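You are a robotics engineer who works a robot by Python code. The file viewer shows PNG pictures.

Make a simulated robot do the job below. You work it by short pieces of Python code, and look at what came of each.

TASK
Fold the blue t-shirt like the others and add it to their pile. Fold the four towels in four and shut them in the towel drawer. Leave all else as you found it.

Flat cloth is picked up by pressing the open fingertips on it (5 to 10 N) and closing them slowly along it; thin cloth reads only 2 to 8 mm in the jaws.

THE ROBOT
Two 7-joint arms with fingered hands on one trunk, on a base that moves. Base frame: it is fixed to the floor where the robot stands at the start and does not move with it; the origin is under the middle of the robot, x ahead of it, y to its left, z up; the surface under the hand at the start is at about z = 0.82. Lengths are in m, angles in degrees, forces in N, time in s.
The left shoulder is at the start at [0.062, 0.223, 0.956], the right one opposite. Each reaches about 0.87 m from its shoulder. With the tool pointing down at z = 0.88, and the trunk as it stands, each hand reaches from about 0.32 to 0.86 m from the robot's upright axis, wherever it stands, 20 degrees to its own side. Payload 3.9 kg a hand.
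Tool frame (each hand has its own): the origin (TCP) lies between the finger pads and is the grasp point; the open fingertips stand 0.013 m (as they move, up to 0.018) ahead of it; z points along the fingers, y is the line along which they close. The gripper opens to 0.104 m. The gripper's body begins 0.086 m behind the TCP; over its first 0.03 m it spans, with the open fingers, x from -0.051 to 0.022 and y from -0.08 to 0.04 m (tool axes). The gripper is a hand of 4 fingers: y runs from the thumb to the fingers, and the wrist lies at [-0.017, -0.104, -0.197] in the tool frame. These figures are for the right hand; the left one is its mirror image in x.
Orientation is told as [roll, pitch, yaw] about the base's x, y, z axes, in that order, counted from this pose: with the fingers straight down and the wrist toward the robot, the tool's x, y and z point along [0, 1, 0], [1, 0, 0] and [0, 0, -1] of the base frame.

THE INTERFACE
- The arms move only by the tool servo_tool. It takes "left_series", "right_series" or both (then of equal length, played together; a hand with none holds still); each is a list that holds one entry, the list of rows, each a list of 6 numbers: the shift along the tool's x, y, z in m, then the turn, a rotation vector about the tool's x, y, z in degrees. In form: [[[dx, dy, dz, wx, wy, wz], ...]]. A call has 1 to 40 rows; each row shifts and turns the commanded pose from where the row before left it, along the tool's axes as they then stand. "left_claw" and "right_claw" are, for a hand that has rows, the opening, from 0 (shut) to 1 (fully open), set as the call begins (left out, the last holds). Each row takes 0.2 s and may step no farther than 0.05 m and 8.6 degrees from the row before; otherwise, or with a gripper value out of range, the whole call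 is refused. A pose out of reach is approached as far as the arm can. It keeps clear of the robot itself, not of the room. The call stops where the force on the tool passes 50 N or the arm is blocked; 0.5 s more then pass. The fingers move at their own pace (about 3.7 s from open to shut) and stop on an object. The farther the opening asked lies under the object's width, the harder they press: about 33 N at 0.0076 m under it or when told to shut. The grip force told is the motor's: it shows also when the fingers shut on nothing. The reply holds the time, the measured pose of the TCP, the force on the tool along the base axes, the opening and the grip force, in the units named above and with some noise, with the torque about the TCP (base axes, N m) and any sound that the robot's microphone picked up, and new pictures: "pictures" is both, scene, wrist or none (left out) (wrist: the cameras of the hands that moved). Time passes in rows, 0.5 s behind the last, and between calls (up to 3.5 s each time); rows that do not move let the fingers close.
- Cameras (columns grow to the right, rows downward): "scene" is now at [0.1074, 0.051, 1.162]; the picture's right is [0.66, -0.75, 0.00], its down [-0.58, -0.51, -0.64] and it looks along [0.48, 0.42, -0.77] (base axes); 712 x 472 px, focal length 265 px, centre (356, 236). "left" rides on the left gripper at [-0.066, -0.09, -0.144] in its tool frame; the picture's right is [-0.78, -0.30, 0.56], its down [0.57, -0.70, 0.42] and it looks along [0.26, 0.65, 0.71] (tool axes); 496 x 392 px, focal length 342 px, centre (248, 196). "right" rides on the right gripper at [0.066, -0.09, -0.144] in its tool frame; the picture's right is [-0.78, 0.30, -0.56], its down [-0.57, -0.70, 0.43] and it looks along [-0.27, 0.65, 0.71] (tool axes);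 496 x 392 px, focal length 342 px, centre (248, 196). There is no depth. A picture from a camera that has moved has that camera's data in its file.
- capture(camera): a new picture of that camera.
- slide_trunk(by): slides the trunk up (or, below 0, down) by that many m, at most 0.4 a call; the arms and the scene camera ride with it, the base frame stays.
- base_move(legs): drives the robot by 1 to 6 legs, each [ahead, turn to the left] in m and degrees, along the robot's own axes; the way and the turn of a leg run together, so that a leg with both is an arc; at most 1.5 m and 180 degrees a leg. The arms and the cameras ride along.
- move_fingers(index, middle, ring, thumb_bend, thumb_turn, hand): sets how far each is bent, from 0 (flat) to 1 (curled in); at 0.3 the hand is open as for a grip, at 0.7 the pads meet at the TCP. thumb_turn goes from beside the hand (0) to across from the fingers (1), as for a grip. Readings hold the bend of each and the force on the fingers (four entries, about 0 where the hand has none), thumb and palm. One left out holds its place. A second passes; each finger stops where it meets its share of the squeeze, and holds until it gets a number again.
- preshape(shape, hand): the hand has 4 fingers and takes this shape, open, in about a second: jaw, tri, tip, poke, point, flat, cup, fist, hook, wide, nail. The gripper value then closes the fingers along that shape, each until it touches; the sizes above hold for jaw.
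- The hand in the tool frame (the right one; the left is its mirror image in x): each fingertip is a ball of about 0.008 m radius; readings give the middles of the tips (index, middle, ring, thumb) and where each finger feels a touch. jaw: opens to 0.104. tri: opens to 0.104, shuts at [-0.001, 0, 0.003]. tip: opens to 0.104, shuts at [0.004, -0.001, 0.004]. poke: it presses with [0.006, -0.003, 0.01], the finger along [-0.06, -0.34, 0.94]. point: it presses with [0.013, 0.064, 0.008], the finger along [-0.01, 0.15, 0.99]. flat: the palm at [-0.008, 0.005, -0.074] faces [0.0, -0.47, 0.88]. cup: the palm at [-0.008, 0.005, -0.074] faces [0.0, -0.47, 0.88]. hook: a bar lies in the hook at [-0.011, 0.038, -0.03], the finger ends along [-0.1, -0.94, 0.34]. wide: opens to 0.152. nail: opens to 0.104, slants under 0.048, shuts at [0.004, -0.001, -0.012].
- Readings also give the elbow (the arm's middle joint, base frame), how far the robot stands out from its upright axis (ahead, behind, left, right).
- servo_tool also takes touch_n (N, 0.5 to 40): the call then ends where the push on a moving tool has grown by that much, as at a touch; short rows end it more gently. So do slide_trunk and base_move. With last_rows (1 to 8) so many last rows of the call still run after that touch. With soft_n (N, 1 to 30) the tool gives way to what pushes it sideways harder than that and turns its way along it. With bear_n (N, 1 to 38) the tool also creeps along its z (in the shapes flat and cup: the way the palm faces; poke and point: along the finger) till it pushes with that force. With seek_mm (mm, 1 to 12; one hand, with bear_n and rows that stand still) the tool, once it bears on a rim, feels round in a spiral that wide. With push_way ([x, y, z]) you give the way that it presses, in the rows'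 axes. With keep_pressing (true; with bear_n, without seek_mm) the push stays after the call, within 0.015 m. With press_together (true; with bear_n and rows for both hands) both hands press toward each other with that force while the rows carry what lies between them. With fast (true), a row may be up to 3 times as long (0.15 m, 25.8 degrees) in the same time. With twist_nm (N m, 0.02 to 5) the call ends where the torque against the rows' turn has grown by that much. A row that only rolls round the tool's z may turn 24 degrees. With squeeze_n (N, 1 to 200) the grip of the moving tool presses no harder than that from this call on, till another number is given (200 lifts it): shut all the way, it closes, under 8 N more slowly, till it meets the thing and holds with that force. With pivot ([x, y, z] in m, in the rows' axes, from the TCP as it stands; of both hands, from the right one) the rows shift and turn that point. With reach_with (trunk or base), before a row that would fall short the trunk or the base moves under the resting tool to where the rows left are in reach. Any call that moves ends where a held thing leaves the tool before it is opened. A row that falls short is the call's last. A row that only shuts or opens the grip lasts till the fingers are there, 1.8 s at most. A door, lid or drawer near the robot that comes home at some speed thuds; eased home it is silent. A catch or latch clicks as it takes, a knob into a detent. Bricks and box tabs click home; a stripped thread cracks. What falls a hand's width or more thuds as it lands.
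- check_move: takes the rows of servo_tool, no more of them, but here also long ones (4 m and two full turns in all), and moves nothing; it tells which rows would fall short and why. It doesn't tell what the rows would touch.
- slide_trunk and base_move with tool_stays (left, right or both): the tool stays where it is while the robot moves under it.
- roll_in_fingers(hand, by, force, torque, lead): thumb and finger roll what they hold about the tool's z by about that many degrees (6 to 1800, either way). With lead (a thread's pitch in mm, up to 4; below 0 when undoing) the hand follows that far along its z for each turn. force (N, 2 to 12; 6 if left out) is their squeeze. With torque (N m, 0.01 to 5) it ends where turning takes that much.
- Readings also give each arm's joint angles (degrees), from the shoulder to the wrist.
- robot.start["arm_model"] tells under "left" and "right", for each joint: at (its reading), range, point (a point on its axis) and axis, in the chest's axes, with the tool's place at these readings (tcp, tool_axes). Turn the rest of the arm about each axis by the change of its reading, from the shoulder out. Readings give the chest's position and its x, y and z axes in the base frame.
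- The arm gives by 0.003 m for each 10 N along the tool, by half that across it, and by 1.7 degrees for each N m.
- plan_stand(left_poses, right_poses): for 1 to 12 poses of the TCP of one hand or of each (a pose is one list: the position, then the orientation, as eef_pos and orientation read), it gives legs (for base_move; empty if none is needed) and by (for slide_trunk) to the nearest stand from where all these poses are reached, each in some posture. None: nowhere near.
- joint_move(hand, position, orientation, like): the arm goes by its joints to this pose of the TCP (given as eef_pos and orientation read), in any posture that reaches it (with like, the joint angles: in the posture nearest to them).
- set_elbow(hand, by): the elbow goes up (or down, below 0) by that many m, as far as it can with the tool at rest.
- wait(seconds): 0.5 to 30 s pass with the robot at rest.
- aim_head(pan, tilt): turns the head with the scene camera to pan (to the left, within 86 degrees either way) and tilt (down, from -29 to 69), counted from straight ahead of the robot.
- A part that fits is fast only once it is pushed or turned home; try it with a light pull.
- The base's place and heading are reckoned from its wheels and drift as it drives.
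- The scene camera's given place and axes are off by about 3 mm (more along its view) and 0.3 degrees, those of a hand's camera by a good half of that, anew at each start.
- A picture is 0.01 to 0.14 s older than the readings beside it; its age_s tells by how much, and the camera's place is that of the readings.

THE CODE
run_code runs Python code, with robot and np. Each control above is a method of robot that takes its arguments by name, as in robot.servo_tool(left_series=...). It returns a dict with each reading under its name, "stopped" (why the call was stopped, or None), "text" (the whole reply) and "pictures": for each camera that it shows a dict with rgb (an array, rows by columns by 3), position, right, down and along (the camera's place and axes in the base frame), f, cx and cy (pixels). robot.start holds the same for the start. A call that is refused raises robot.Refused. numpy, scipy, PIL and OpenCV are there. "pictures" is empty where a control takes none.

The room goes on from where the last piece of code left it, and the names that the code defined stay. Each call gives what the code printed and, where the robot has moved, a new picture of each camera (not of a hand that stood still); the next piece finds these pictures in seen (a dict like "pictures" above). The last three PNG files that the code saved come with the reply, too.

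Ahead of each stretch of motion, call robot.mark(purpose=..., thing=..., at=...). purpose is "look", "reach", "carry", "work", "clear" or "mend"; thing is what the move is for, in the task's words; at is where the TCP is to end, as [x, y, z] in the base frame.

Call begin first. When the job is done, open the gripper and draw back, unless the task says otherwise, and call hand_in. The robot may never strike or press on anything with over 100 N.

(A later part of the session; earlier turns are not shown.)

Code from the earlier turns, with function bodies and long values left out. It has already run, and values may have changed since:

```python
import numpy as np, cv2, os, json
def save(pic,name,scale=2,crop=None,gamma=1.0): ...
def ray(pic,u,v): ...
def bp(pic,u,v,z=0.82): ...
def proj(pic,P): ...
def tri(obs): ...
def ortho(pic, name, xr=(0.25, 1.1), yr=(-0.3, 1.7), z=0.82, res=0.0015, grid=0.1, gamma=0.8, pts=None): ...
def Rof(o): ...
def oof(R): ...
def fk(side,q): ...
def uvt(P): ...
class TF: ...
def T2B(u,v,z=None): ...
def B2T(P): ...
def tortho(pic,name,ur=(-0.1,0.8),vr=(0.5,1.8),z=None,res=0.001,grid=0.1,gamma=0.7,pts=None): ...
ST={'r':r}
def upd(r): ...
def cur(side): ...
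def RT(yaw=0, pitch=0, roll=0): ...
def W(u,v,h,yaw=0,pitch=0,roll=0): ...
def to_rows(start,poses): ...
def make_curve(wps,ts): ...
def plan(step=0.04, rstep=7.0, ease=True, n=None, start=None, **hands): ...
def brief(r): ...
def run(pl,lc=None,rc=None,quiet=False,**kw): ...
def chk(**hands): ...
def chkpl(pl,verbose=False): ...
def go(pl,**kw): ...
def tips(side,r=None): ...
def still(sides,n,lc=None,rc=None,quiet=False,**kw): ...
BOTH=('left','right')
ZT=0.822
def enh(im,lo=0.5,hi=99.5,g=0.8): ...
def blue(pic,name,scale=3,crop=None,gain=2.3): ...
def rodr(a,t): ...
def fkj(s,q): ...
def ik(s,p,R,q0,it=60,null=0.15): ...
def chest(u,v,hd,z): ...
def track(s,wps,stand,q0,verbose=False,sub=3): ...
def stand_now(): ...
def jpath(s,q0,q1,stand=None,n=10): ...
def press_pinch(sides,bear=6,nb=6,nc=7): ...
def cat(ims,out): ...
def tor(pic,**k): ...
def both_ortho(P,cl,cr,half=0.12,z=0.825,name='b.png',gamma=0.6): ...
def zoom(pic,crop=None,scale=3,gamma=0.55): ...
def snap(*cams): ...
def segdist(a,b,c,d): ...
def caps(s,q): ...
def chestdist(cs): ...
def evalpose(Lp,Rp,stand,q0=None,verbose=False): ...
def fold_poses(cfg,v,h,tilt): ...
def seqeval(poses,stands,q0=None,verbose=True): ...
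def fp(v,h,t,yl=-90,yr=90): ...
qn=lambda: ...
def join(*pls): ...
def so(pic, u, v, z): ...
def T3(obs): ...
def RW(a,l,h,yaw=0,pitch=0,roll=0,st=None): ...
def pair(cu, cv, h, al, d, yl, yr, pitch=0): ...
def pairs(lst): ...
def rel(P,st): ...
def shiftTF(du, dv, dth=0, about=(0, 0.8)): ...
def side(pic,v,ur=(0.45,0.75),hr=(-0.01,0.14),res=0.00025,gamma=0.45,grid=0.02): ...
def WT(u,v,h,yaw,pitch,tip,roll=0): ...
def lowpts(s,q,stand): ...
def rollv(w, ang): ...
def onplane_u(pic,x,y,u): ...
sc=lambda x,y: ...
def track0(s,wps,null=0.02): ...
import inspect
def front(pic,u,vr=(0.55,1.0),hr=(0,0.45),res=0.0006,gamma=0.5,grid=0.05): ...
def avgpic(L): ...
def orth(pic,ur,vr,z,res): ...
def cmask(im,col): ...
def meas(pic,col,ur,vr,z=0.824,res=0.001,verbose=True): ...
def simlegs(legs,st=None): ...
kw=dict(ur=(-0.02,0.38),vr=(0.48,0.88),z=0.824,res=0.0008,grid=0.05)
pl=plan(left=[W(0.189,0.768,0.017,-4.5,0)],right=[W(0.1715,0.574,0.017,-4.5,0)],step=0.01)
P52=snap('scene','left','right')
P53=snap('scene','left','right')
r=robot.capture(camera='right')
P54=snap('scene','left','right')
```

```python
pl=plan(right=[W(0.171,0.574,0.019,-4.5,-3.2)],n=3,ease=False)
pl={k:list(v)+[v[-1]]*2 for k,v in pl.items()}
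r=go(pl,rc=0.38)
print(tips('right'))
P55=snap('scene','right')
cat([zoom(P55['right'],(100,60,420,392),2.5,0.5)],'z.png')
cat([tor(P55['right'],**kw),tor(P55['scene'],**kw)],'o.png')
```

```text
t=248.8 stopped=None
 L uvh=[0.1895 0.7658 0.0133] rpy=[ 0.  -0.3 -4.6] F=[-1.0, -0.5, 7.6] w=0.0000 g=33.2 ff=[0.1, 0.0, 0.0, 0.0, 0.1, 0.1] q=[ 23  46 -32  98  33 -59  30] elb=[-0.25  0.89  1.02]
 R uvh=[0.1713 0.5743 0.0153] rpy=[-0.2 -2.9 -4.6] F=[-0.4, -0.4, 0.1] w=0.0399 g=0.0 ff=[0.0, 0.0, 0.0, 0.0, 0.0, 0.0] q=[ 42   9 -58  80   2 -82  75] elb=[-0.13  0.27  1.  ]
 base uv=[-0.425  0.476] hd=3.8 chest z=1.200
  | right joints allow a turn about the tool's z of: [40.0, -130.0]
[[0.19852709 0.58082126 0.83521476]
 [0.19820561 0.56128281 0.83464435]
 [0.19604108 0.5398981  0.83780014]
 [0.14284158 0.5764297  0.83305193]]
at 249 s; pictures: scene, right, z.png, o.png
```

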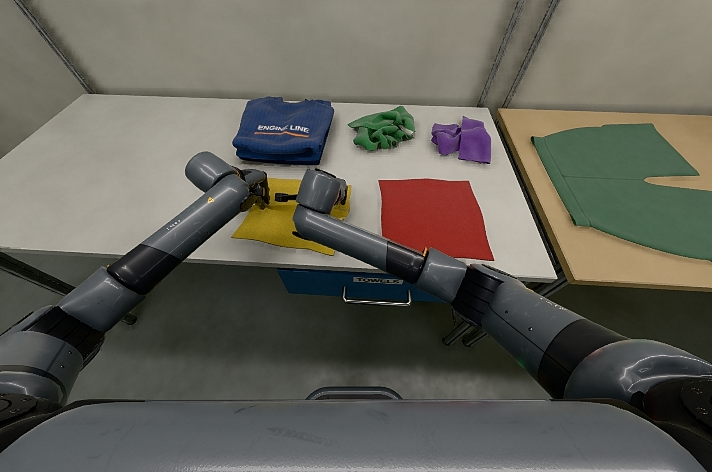

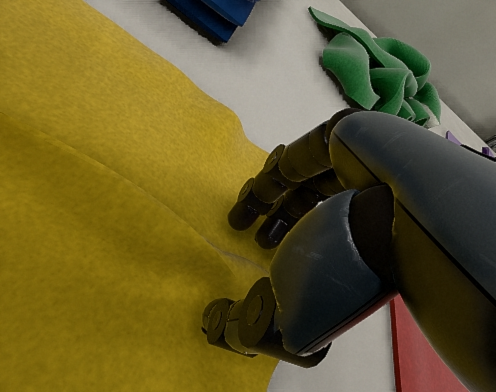

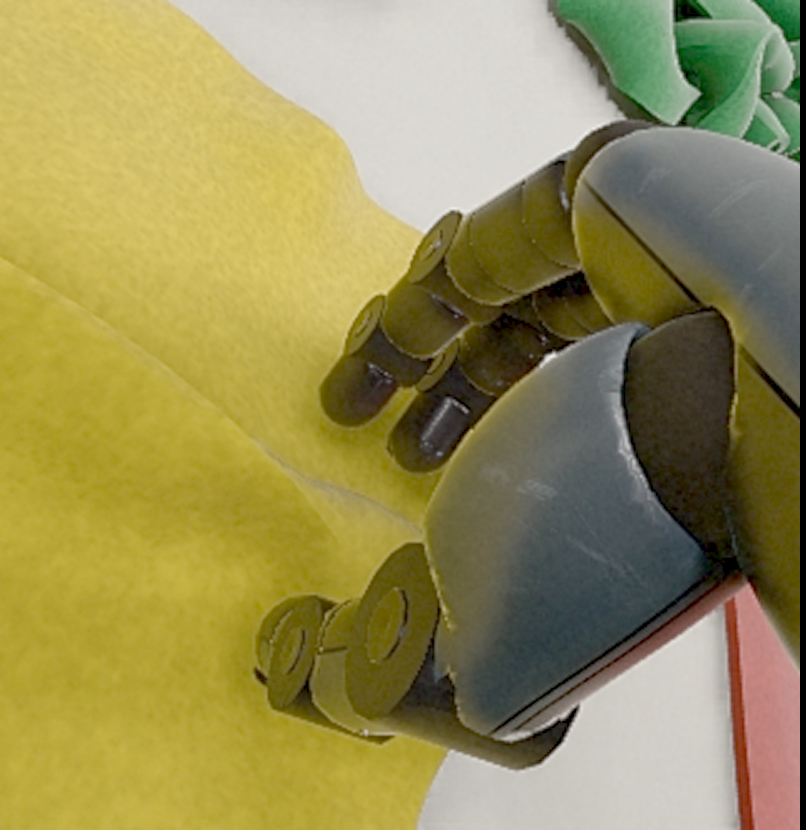

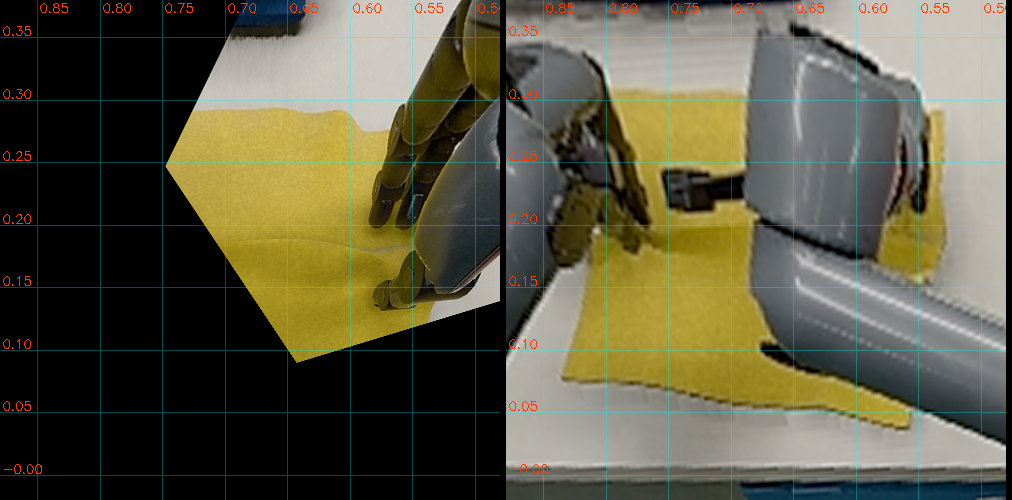

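```python
pl=plan(right=[W(0.160,0.574,0.0165,-4.5,-2.6)],n=2,ease=False)
r=go(pl,quiet=True)
r=press_pinch(['right'],bear=8,nb=4,nc=7)
print(tips('right'))
print(ST['r']['right_fingertips'])
P56=snap('scene','right')
cat([zoom(P56['right'],(100,60,420,392),2.5,0.5)],'z.png')
cat([tor(P56['right'],**kw),tor(P56['scene'],**kw)],'o.png')
```

```text
t=250.5 stopped=None
 L uvh=[0.1893 0.7658 0.0134] rpy=[ 0.  -0.4 -4.7] F=[0.3, -0.4, 7.0] w=0.0000 g=32.5 ff=[0.0, 0.1, 0.0, 0.1, 0.0, 0.0] q=[ 23  46 -32  98  32 -59  30] elb=[-0.25  0.89  1.02]
 R uvh=[0.1604 0.5743 0.0104] rpy=[ 0.2 -2.6 -4.3] F=[-1.1, -1.3, 6.7] w=0.0405 g=0.1 ff=[0.0, 0.0, 0.0, 0.0, 0.0, 0.1] q=[ 40   9 -59  82   1 -82  76] elb=[-0.13  0.27  0.99]
 base uv=[-0.425  0.476] hd=3.8 chest z=1.200
  | right joints allow a turn about the tool's z of: [50.0, -140.0]
right [[0.1876 0.581  0.8302]
 [0.1873 0.5614 0.8295]
 [0.1853 0.54   0.8325]
 [0.1308 0.5761 0.8287]]
t=254.1 stopped=None
 L uvh=[0.1893 0.7658 0.0135] rpy=[ 0.  -0.5 -4.7] F=[0.7, -0.4, 6.5] w=0.0000 g=33.2 ff=[0.0, 0.1, 0.1, 0.0, 0.0, 0.1] q=[ 23  46 -32  98  32 -59  30] elb=[-0.25  0.89  1.02]
 R uvh=[0.1601 0.5751 0.01  ] rpy=[ 0.2 -2.8 -4.3] F=[-2.3, -0.8, 8.8] w=0.0000 g=32.8 ff=[0.0, 0.0, 0.1, 0.0, 0.0, 0.1] q=[ 40   9 -59  82   1 -82  76] elb=[-0.13  0.27  0.99]
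 base uv=[-0.425  0.476] hd=3.8 chest z=1.200
  | right joints allow a turn about the tool's z of: [50.0, -140.0]
[[0.16374999 0.58183665 0.82737183]
 [0.16323623 0.56362016 0.82865078]
 [0.15832929 0.54582223 0.83211715]
 [0.14697823 0.57565713 0.8283525 ]]
[[0.007, 0.0029, 0.0048], [-0.0112, 0.0038, 0.0035], [-0.0293, 0.0004, -0.0002], [-0.0004, -0.0133, 0.003]]
at 254 s; pictures: scene, right, z.png, o.png
```

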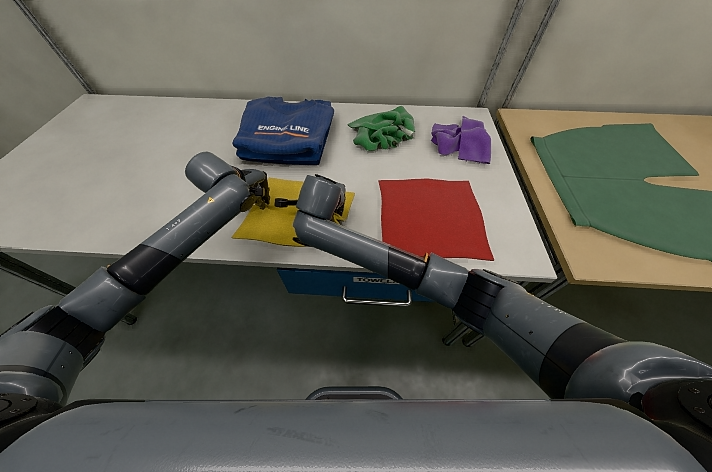

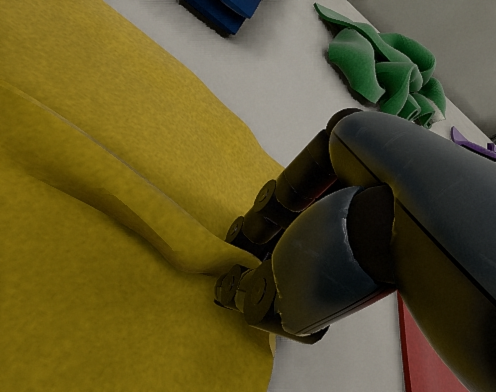

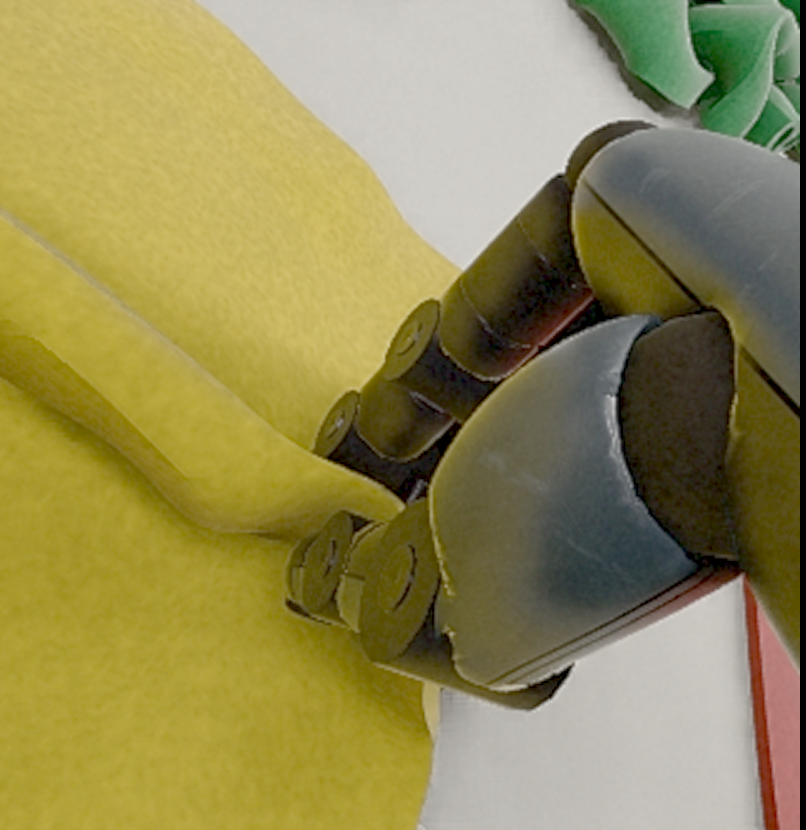

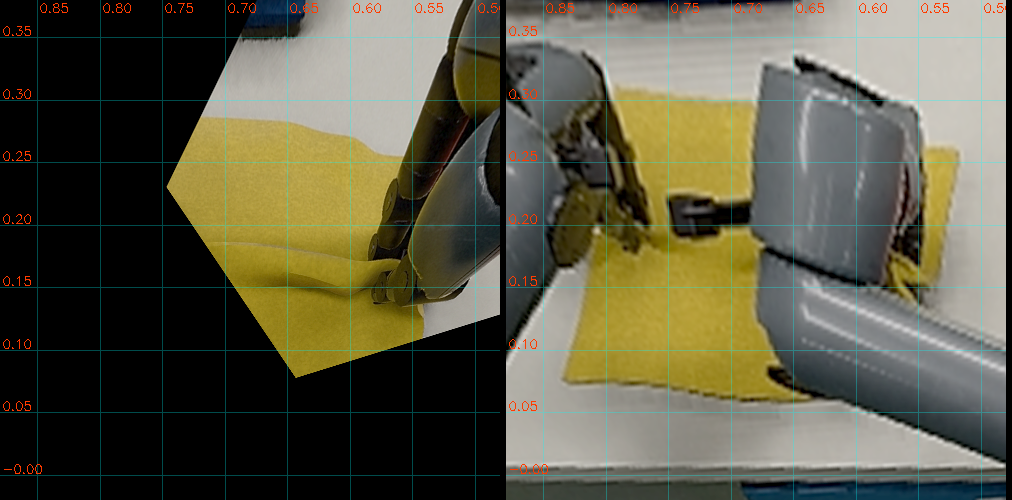

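```python
Ls=[W(0.192,0.767,0.08,-4,0),W(0.205,0.768,0.150,-2,-6),W(0.175,0.768,0.130,0,-16),W(0.11,0.768,0.070,0,-28),W(0.060,0.768,0.030,0,-35)]
Rs=[W(0.175,0.575,0.072,-4,-2),W(0.205,0.575,0.137,-2,-6),W(0.180,0.575,0.120,0,-16),W(0.12,0.575,0.066,0,-28),W(0.072,0.575,0.030,0,-35)]
pl=plan(left=Ls,right=Rs,step=0.018)
print(len(pl['left']))
robot.mark(purpose='work',thing='yellow towel',at=list(map(float,Ls[-1][0])))
r=go(pl)
P57=snap('scene','left','right')
cat([zoom(P57['scene'],(195,140,385,290),5,0.7)],'z2.png')
cat([tor(P57['left'],**kw),tor(P57['right'],**kw),tor(P57['scene'],**kw)],'o.png')
print(tips('left'),tips('right'))
```

```text
21
t=259.3 stopped=None
 L uvh=[0.0606 0.7685 0.0257] rpy=[  0.4 -34.4   0. ] F=[0.3, -0.2, 0.2] w=0.0000 g=33.0 ff=[0.0, 0.0, 0.0, 0.1, 0.0, 0.0] q=[-25  29 -15 119 -25 -21  47] elb=[-0.48  0.82  0.96]
 R uvh=[0.0732 0.574  0.0256] rpy=[ -0.1 -34.4   0.1] F=[-0.4, -0.4, -0.1] w=0.0000 g=33.2 ff=[0.1, 0.0, 0.0, 0.0, 0.1, 0.1] q=[ 34  19 -83  97 -36 -87  99] elb=[-0.16  0.22  0.97]
 base uv=[-0.425  0.476] hd=3.8 chest z=1.200
  | left joints allow a turn about the tool's z of: [320.0, -20.0]
  | right joints allow a turn about the tool's z of: [40.0, -140.0]
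[[0.06811005 0.76169091 0.84625557]
 [0.06596494 0.7798908  0.84458747]
 [0.060655   0.7973469  0.84789638]
 [0.05280608 0.76976483 0.83815247]] [[0.07931085 0.58150395 0.84594503]
 [0.08139542 0.56260701 0.84580354]
 [0.07349138 0.54469766 0.8480332 ]
 [0.06446116 0.57387014 0.83880979]]
at 259 s; pictures: scene, right, left, z2.png, o.png
```

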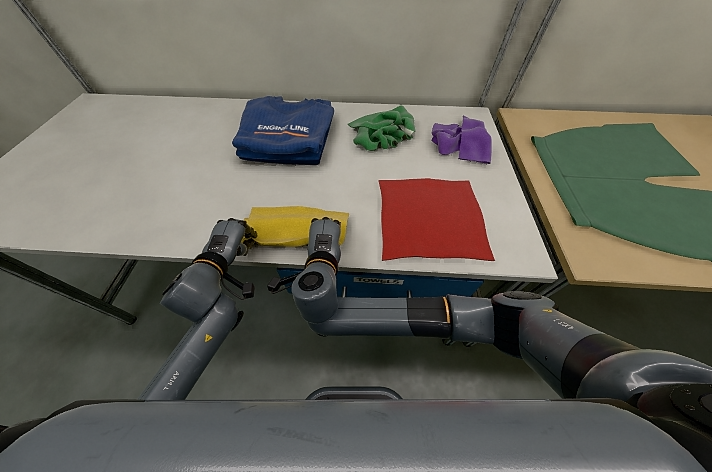

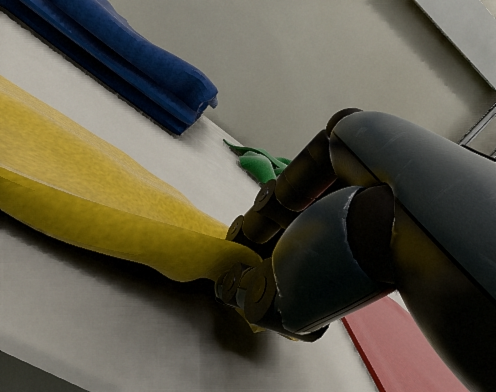

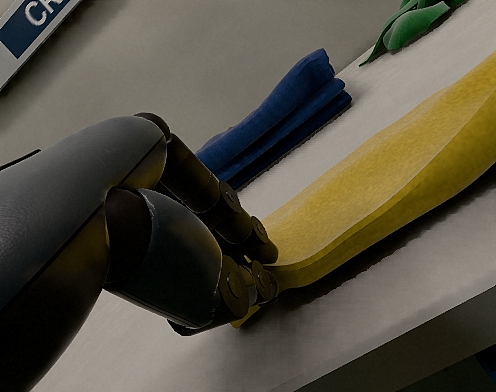

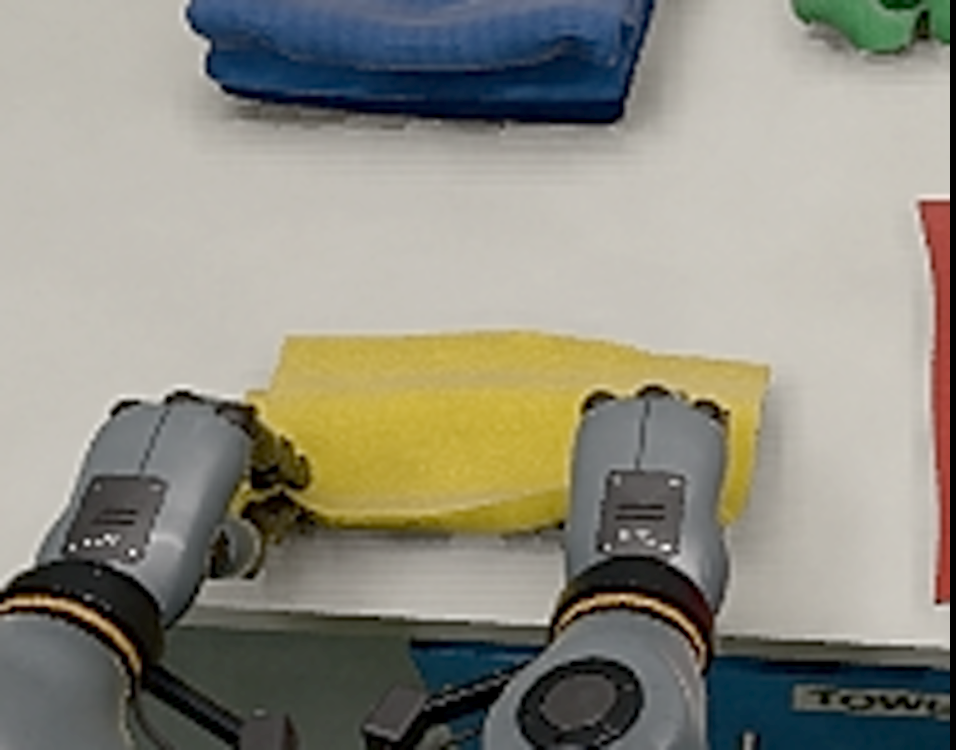

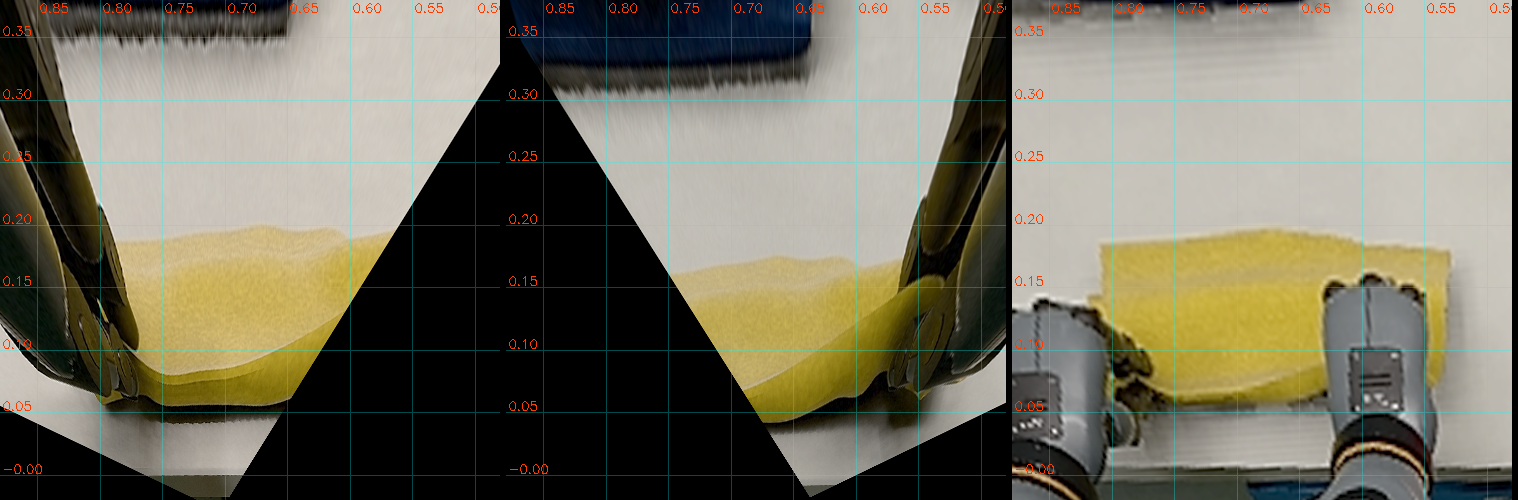

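```python
S57=avgpic([snap('scene')['scene'] for i in range(8)])
cat([zoom(S57,(230,195,360,255),10,0.8)],'z2.png')
cat([zoom(P57['left'],(220,40,496,340),2.6,0.6),zoom(P57['right'],(0,60,280,360),2.6,0.6)],'z.png')
```

```text
at 259 s; pictures: z2.png, z.png
```

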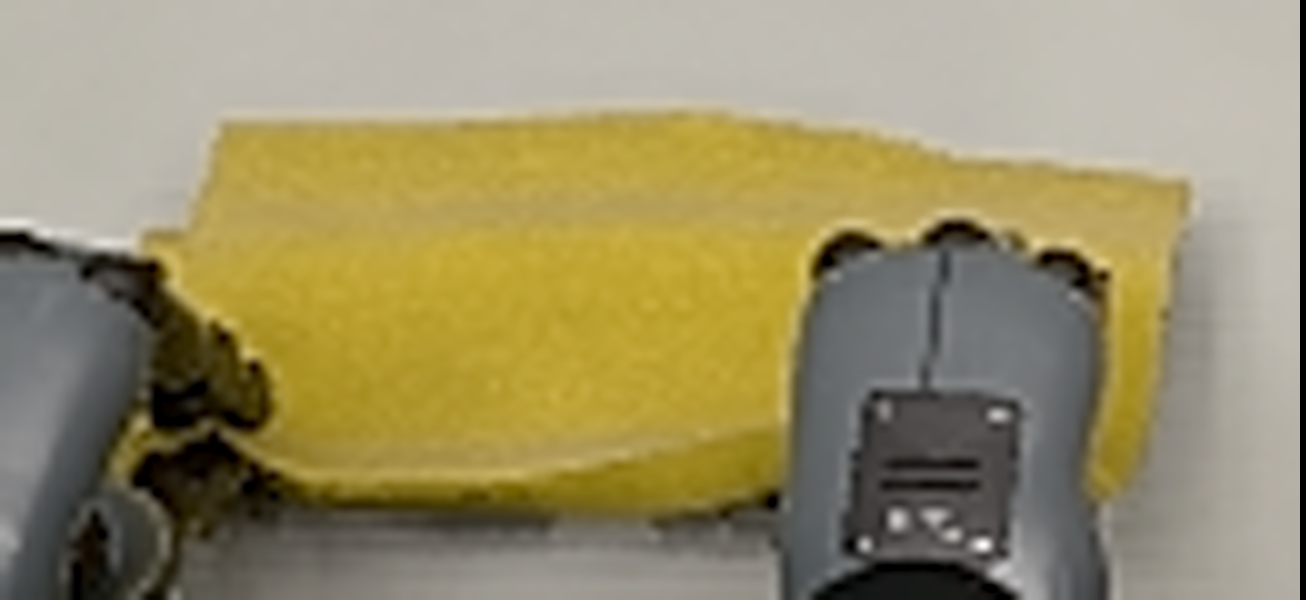

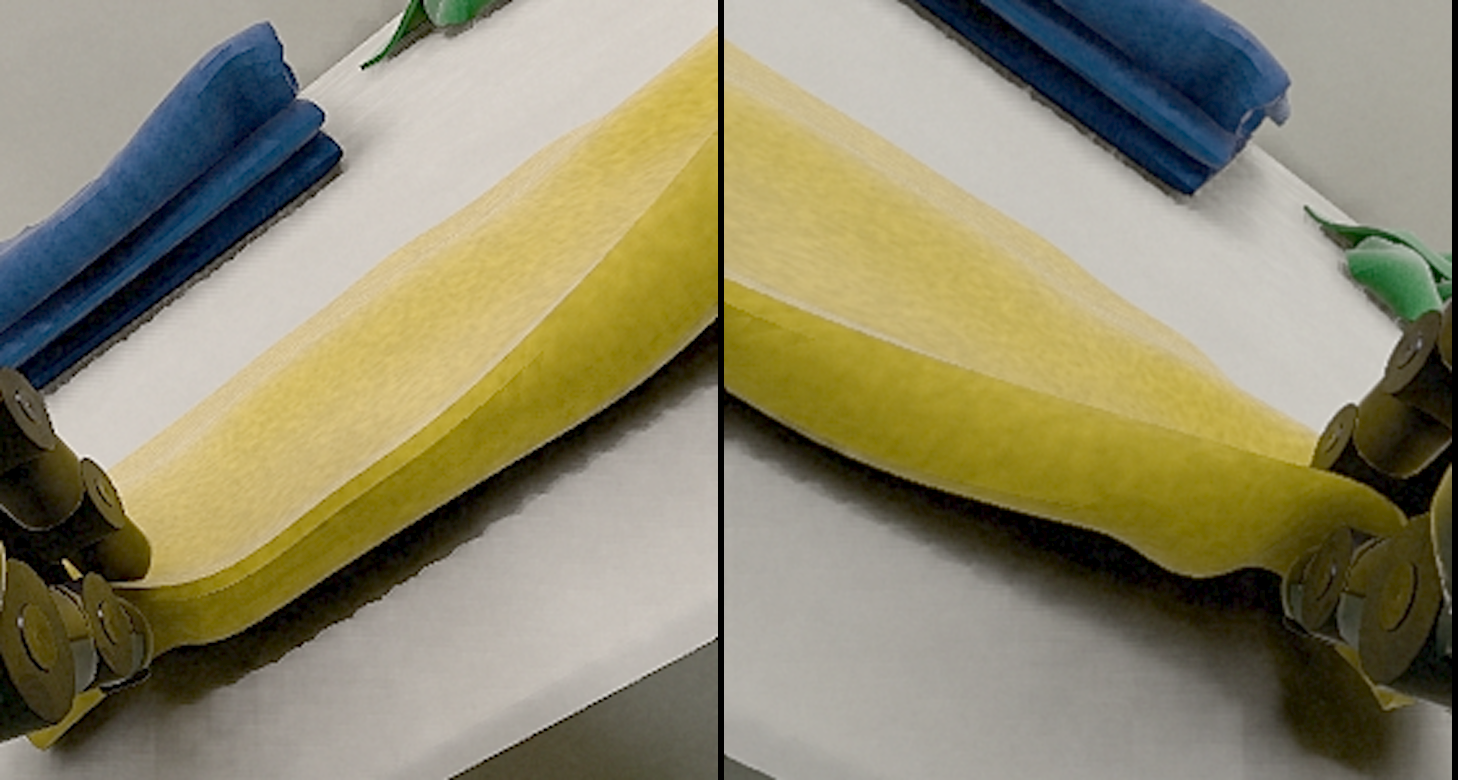

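```python
Ls=[W(0.13,0.768,0.11,0,-25),W(0.255,0.768,0.165,0,-12)]
Rs=[W(0.135,0.575,0.10,0,-25),W(0.255,0.575,0.152,0,-12)]
pl=plan(left=Ls,right=Rs,step=0.03)
robot.mark(purpose='mend',thing='yellow towel',at=list(map(float,Ls[-1][0])))
r=go(pl)
P58=snap('scene','left','right')
cat([zoom(P58['scene'],(195,100,385,250),5,0.7)],'z2.png')
cat([front(P58['scene'],0.255,vr=(0.48,0.88),hr=(-0.03,0.22)),front(P58['left'],0.255,vr=(0.48,0.88),hr=(-0.03,0.22))],'f.png')
```

```text
t=262.5 stopped=None
 L uvh=[0.2546 0.7694 0.1649] rpy=[ -0.2 -12.2   0. ] F=[0.2, 0.2, -0.4] w=0.0000 g=33.1 ff=[0.0, 0.0, 0.0, 0.0, 0.0, 0.1] q=[ 34  48 -27 100  32 -64  36] elb=[-0.21  0.9   1.06]
 R uvh=[0.254  0.5739 0.1531] rpy=[  0.  -12.4  -0.2] F=[-0.8, -0.4, -0.1] w=0.0000 g=33.4 ff=[0.0, 0.1, 0.0, 0.0, 0.1, 0.0] q=[ 57  14 -54  80   9 -80  69] elb=[-0.07  0.27  1.06]
 base uv=[-0.425  0.476] hd=3.8 chest z=1.201
  | left joints allow a turn about the tool's z of: [110.0, -30.0]
  | right joints allow a turn about the tool's z of: [40.0, -120.0]
at 263 s; pictures: scene, right, left, z2.png, f.png
```

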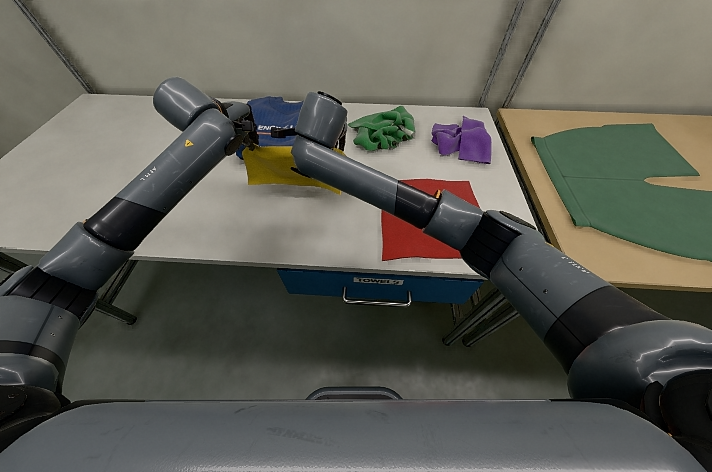

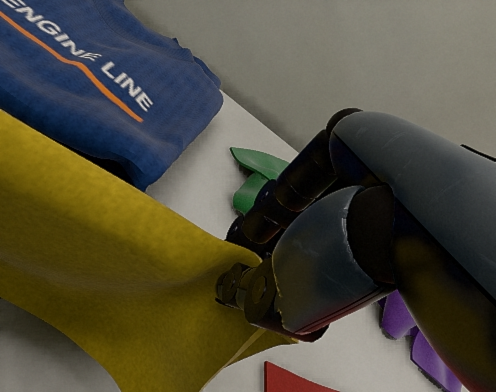

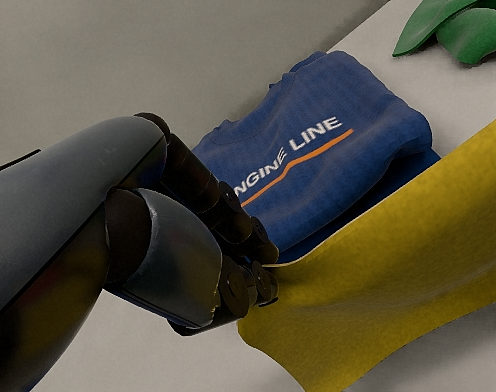

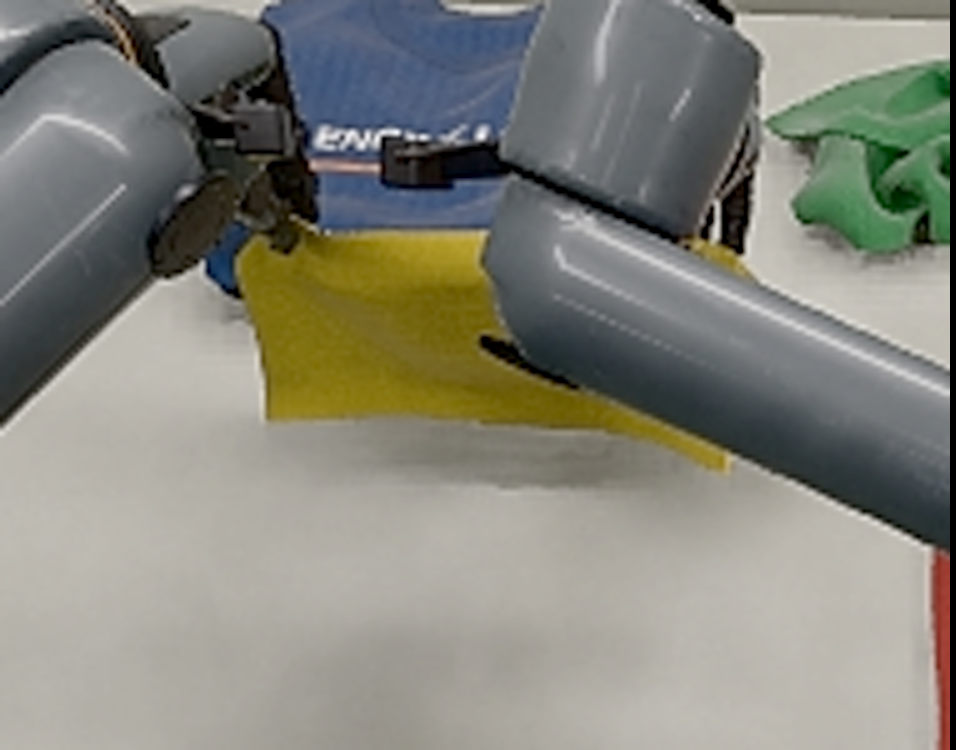

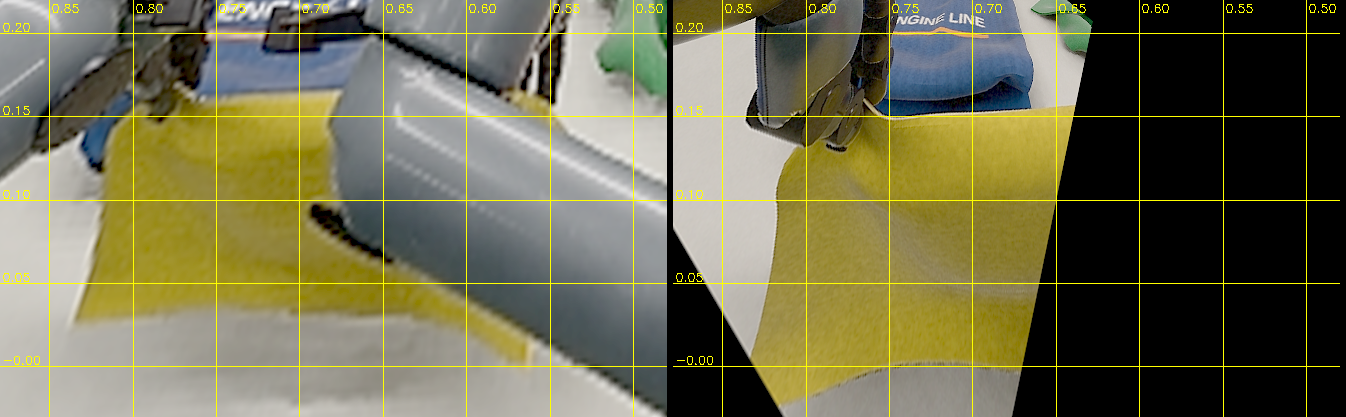

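```python
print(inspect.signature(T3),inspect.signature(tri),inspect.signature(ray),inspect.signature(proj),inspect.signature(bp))
P58=snap('scene','left','right')
cat([zoom(P58['left'],(200,200,496,392),2.5,0.5),zoom(P58['right'],(0,200,330,392),2.5,0.5)],'z.png')
def rayT(pic,x,y):
    d=np.array(pic['along'])+np.array(pic['right'])*(x-pic['cx'])/pic['f']+np.array(pic['down'])*(y-pic['cy'])/pic['f']
    p0=np.array(B2T(pic['position'])); p1=np.array(B2T(np.array(pic['position'])+d))
    p0[2]-=ZT; p1[2]-=ZT
    return p0,(p1-p0)
def onsphere(pic,x,y,c,L):
    p,d=rayT(pic,x,y); d=d/np.linalg.norm(d); b=(p-c)@d; q=b*b-((p-c)@(p-c)-L*L)
    if q<0: return None
    return [(p+d*(-b+s*np.sqrt(q))).round(3) for s in (-1,1)]
def triT(obs):
    A=np.zeros((3,3)); bb=np.zeros(3); L=[]
    for pic,x,y in obs:
        p,d=rayT(pic,x,y); d=d/np.linalg.norm(d); M=np.eye(3)-np.outer(d,d); A+=M; bb+=M@p; L.append((p,M))
    X=np.linalg.solve(A,bb); return X.round(4),[round(float(np.linalg.norm(M@(X-p))),4) for p,M in L]
print(triT([(P58['scene'],195+268/5,100+420/5),(P58['left'],335,415)]))
print(triT([(P58['scene'],195+725/5,100+470/5),(P58['right'],160,425)]))
```

```text
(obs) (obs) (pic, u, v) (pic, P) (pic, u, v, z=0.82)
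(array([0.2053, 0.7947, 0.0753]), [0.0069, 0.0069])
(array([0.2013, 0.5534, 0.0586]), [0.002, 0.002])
at 263 s; pictures: z.png
```

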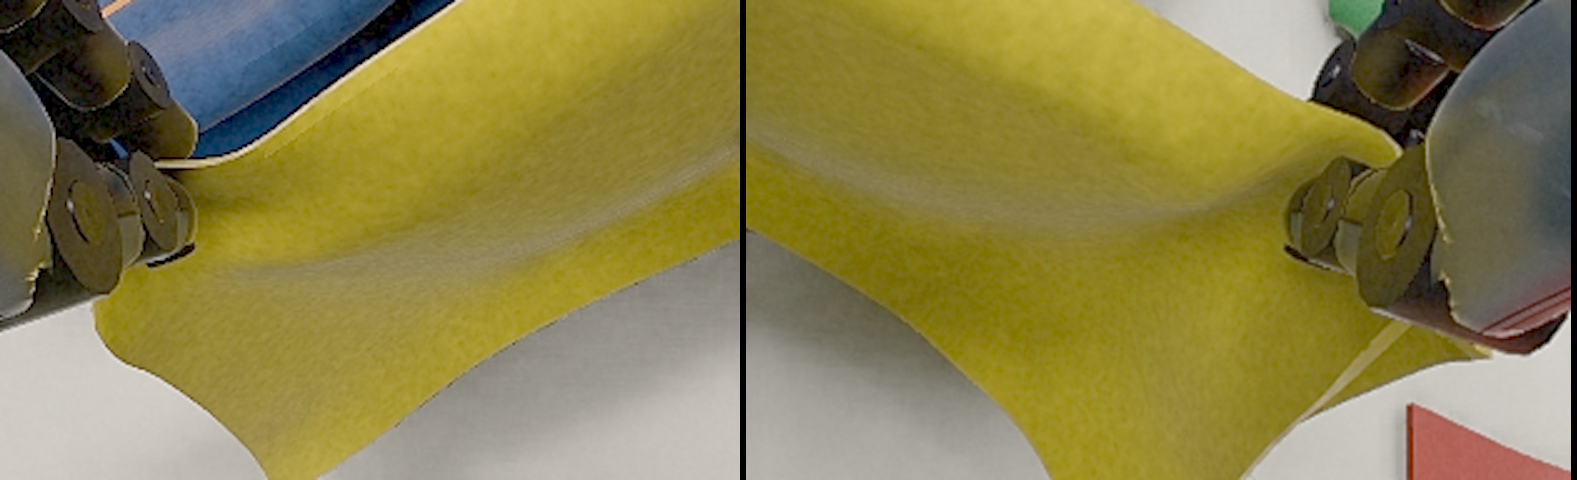

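```python
Ls=[W(0.265,0.769,0.135,0,-52)]; Rs=[W(0.267,0.574,0.127,0,-52)]
pl=plan(left=Ls,right=Rs,step=0.02,rstep=6)
L2=[W(0.20,0.769,0.095,0,-52),W(0.12,0.769,0.06,0,-50),W(0.06,0.769,0.036,0,-45)]
R2=[W(0.203,0.574,0.088,0,-52),W(0.128,0.574,0.057,0,-50),W(0.07,0.574,0.036,0,-45)]
pl2=plan(left=L2,right=R2,step=0.02,start={'left':Ls[-1],'right':Rs[-1]})
print(chkpl(join(pl,pl2)))
r=go(pl)
P59=snap('scene','left','right')
cat([zoom(P59['scene'],(195,100,385,250),5,0.7)],'z2.png')
cat([zoom(P59['left'],(200,100,496,392),2.5,0.5),zoom(P59['right'],(0,100,330,392),2.5,0.5)],'z.png')
```

```text
True
t=265.9 stopped=None
 L uvh=[0.2645 0.7695 0.1348] rpy=[ -0.1 -51.9   0.1] F=[-0.1, 0.1, -0.5] w=0.0000 g=33.0 ff=[0.1, 0.1, 0.1, 0.1, 0.1, 0.1] q=[ 10  19 -10  92 -29 -13  49] elb=[-0.29  0.79  0.94]
 R uvh=[0.2671 0.5741 0.1272] rpy=[  0.1 -51.9  -0.1] F=[-0.8, -0.6, -0.4] w=0.0000 g=32.4 ff=[0.1, 0.1, 0.1, 0.0, 0.0, 0.0] q=[ 50  17 -73  72 -40 -69 105] elb=[-0.1   0.25  1.03]
 base uv=[-0.425  0.476] hd=3.8 chest z=1.201
  | left joints allow a turn about the tool's z of: [320.0, -20.0]
  | right joints allow a turn about the tool's z of: [50.0, -200.0]
at 266 s; pictures: scene, right, left, z2.png, z.png
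```

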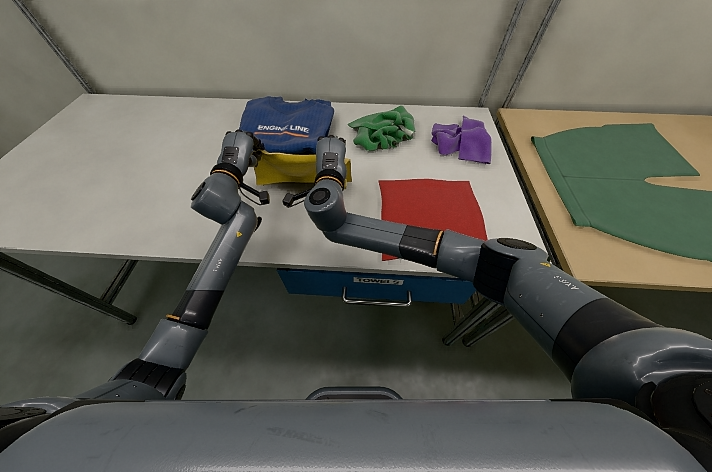

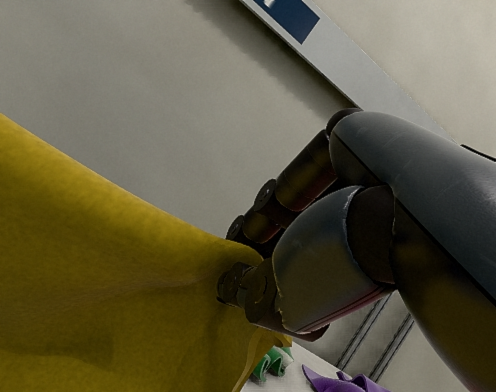

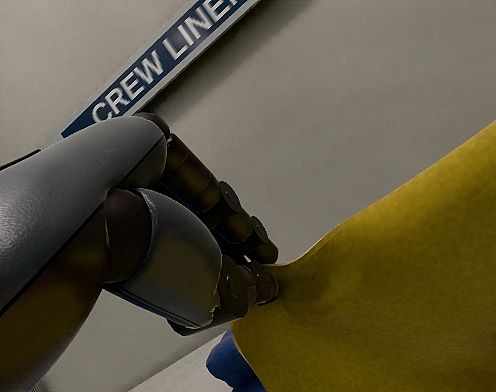

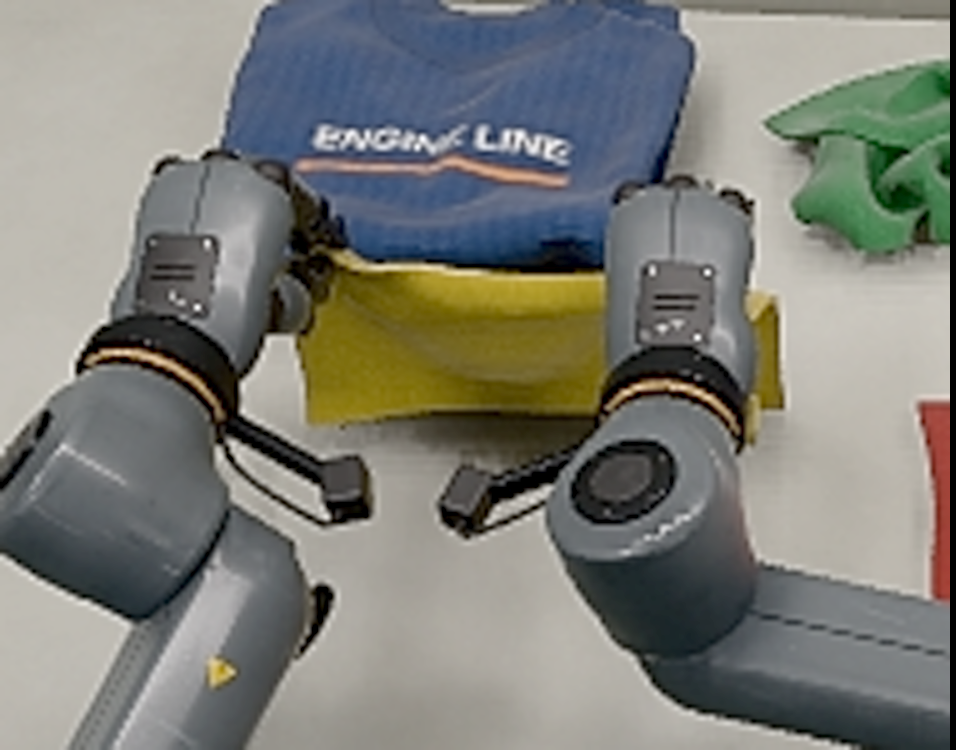

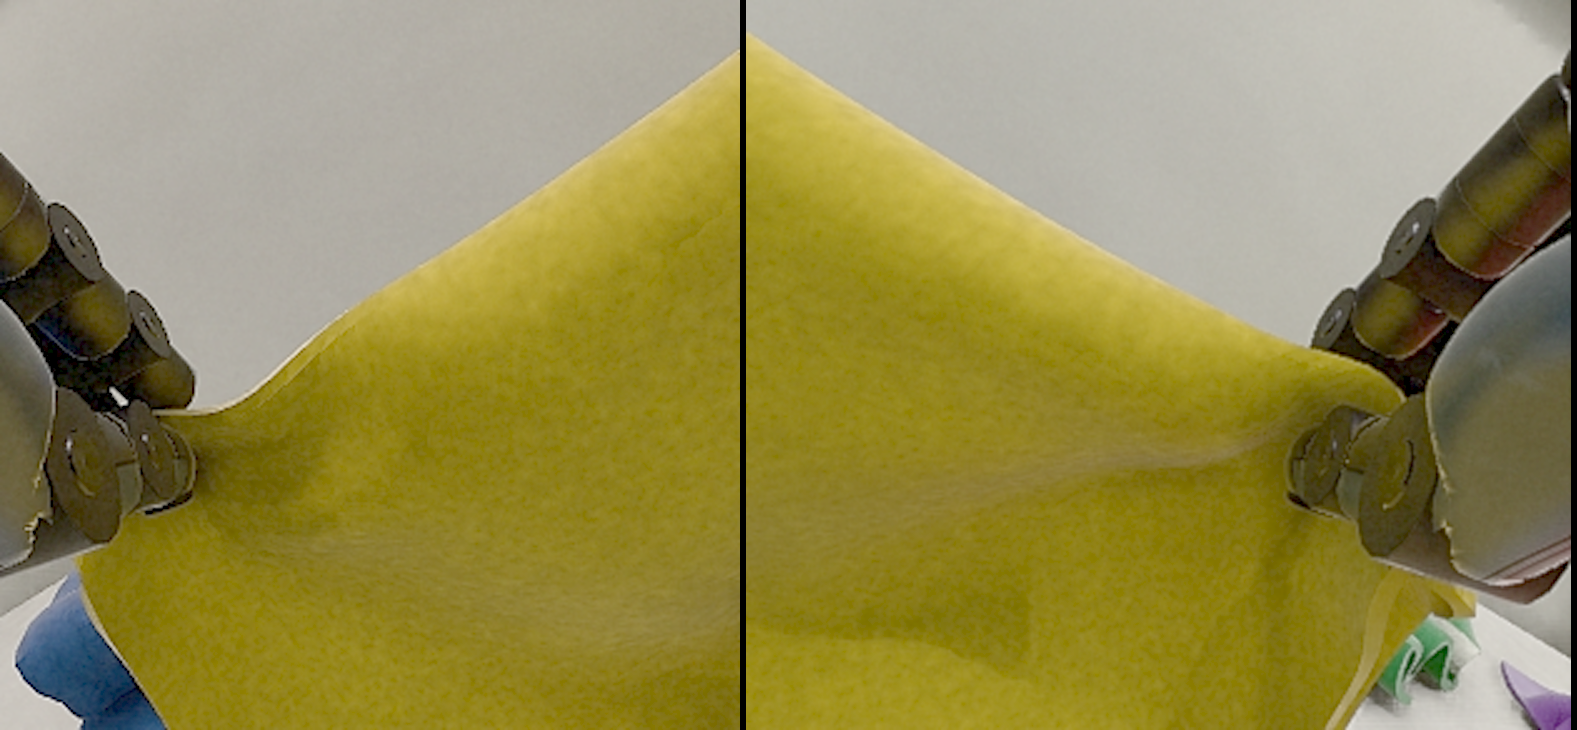

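```python
print(onsphere(P59['scene'],195+308/5,100+424/5,np.array([0.2645,0.7695,0.1348]),0.122))
print(onsphere(P59['scene'],195+752/5,100+445/5,np.array([0.2671,0.5741,0.1272]),0.11))
print(onsphere(P59['scene'],195+783/5,100+408/5,np.array([0.2671,0.5741,0.1272]),0.10))
for x,y in [(308,424),(470,413),(752,445),(783,408)]:
    p,d=rayT(P59['scene'],195+x/5,100+y/5)
    print([ (p+d*(h-p[2])/d[2]).round(3).tolist() for h in (0.0,0.015,0.03,0.045)])
```

```text
[array([0.145, 0.745, 0.133]), array([0.258, 0.812, 0.021])]
[array([0.165, 0.535, 0.112]), array([0.256, 0.546, 0.022])]
[array([0.183, 0.521, 0.121]), array([0.27 , 0.528, 0.038])]
[[0.278, 0.824, 0.0], [0.263, 0.815, 0.015], [0.248, 0.806, 0.03], [0.233, 0.797, 0.045]]
[[0.294, 0.726, 0.0], [0.279, 0.72, 0.015], [0.263, 0.713, 0.03], [0.248, 0.707, 0.045]]
[[0.277, 0.548, 0.0], [0.262, 0.547, 0.015], [0.247, 0.545, 0.03], [0.232, 0.543, 0.045]]
[[0.31, 0.532, 0.0], [0.295, 0.53, 0.015], [0.279, 0.529, 0.03], [0.263, 0.528, 0.045]]
at 266 s; pictures: none, as the robot has not moved
```

```python
L2=[W(0.25,0.769,0.113,0,-52),W(0.195,0.769,0.097,0,-52),W(0.12,0.769,0.062,0,-50),W(0.06,0.769,0.036,0,-45)]
R2=[W(0.253,0.574,0.103,0,-52),W(0.20,0.574,0.087,0,-52),W(0.128,0.574,0.057,0,-50),W(0.07,0.574,0.036,0,-45)]
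pl2=plan(left=L2,right=R2,step=0.02)
robot.mark(purpose='work',thing='yellow towel',at=list(map(float,L2[-1][0])))
r=go(pl2)
P60=snap('scene','left','right')
S60=avgpic([snap('scene')['scene'] for i in range(6)])
cat([zoom(S60,(230,185,360,255),10,0.8)],'z2.png')
cat([tor(P60['left'],**kw),tor(P60['right'],**kw),tor(S60,**kw)],'o.png')
print(tips('left'),tips('right'))
```

```text
t=269.2 stopped=None
 L uvh=[0.0602 0.7691 0.0365] rpy=[ -0.3 -44.9   0.2] F=[0.1, -0.2, 0.1] w=0.0000 g=33.2 ff=[0.0, 0.1, 0.0, 0.0, 0.0, 0.0] q=[-29  15 -10 115 -35  -4  46] elb=[-0.5   0.75  0.94]
 R uvh=[0.0699 0.5739 0.036 ] rpy=[ -0.2 -44.9   0. ] F=[-0.6, -0.8, -0.4] w=0.0000 g=32.3 ff=[0.1, 0.0, 0.0, 0.0, 0.0, 0.0] q=[ 32  18 -84  93 -49 -88 102] elb=[-0.17  0.22  0.96]
 base uv=[-0.425  0.476] hd=3.8 chest z=1.200
  | left joints allow a turn about the tool's z of: [310.0, -20.0]
  | right joints allow a turn about the tool's z of: [50.0, -150.0]
[[0.06712977 0.76246752 0.85738107]
 [0.06754044 0.7804624  0.85589937]
 [0.06039244 0.79786761 0.85846353]
 [0.05331957 0.77022307 0.84768883]] [[0.07508788 0.58026277 0.85733879]
 [0.07781768 0.56315849 0.85744698]
 [0.07001076 0.5445738  0.85849646]
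 [0.06261391 0.57256021 0.84804574]]
at 269 s; pictures: scene, right, left, z2.png, o.png
```

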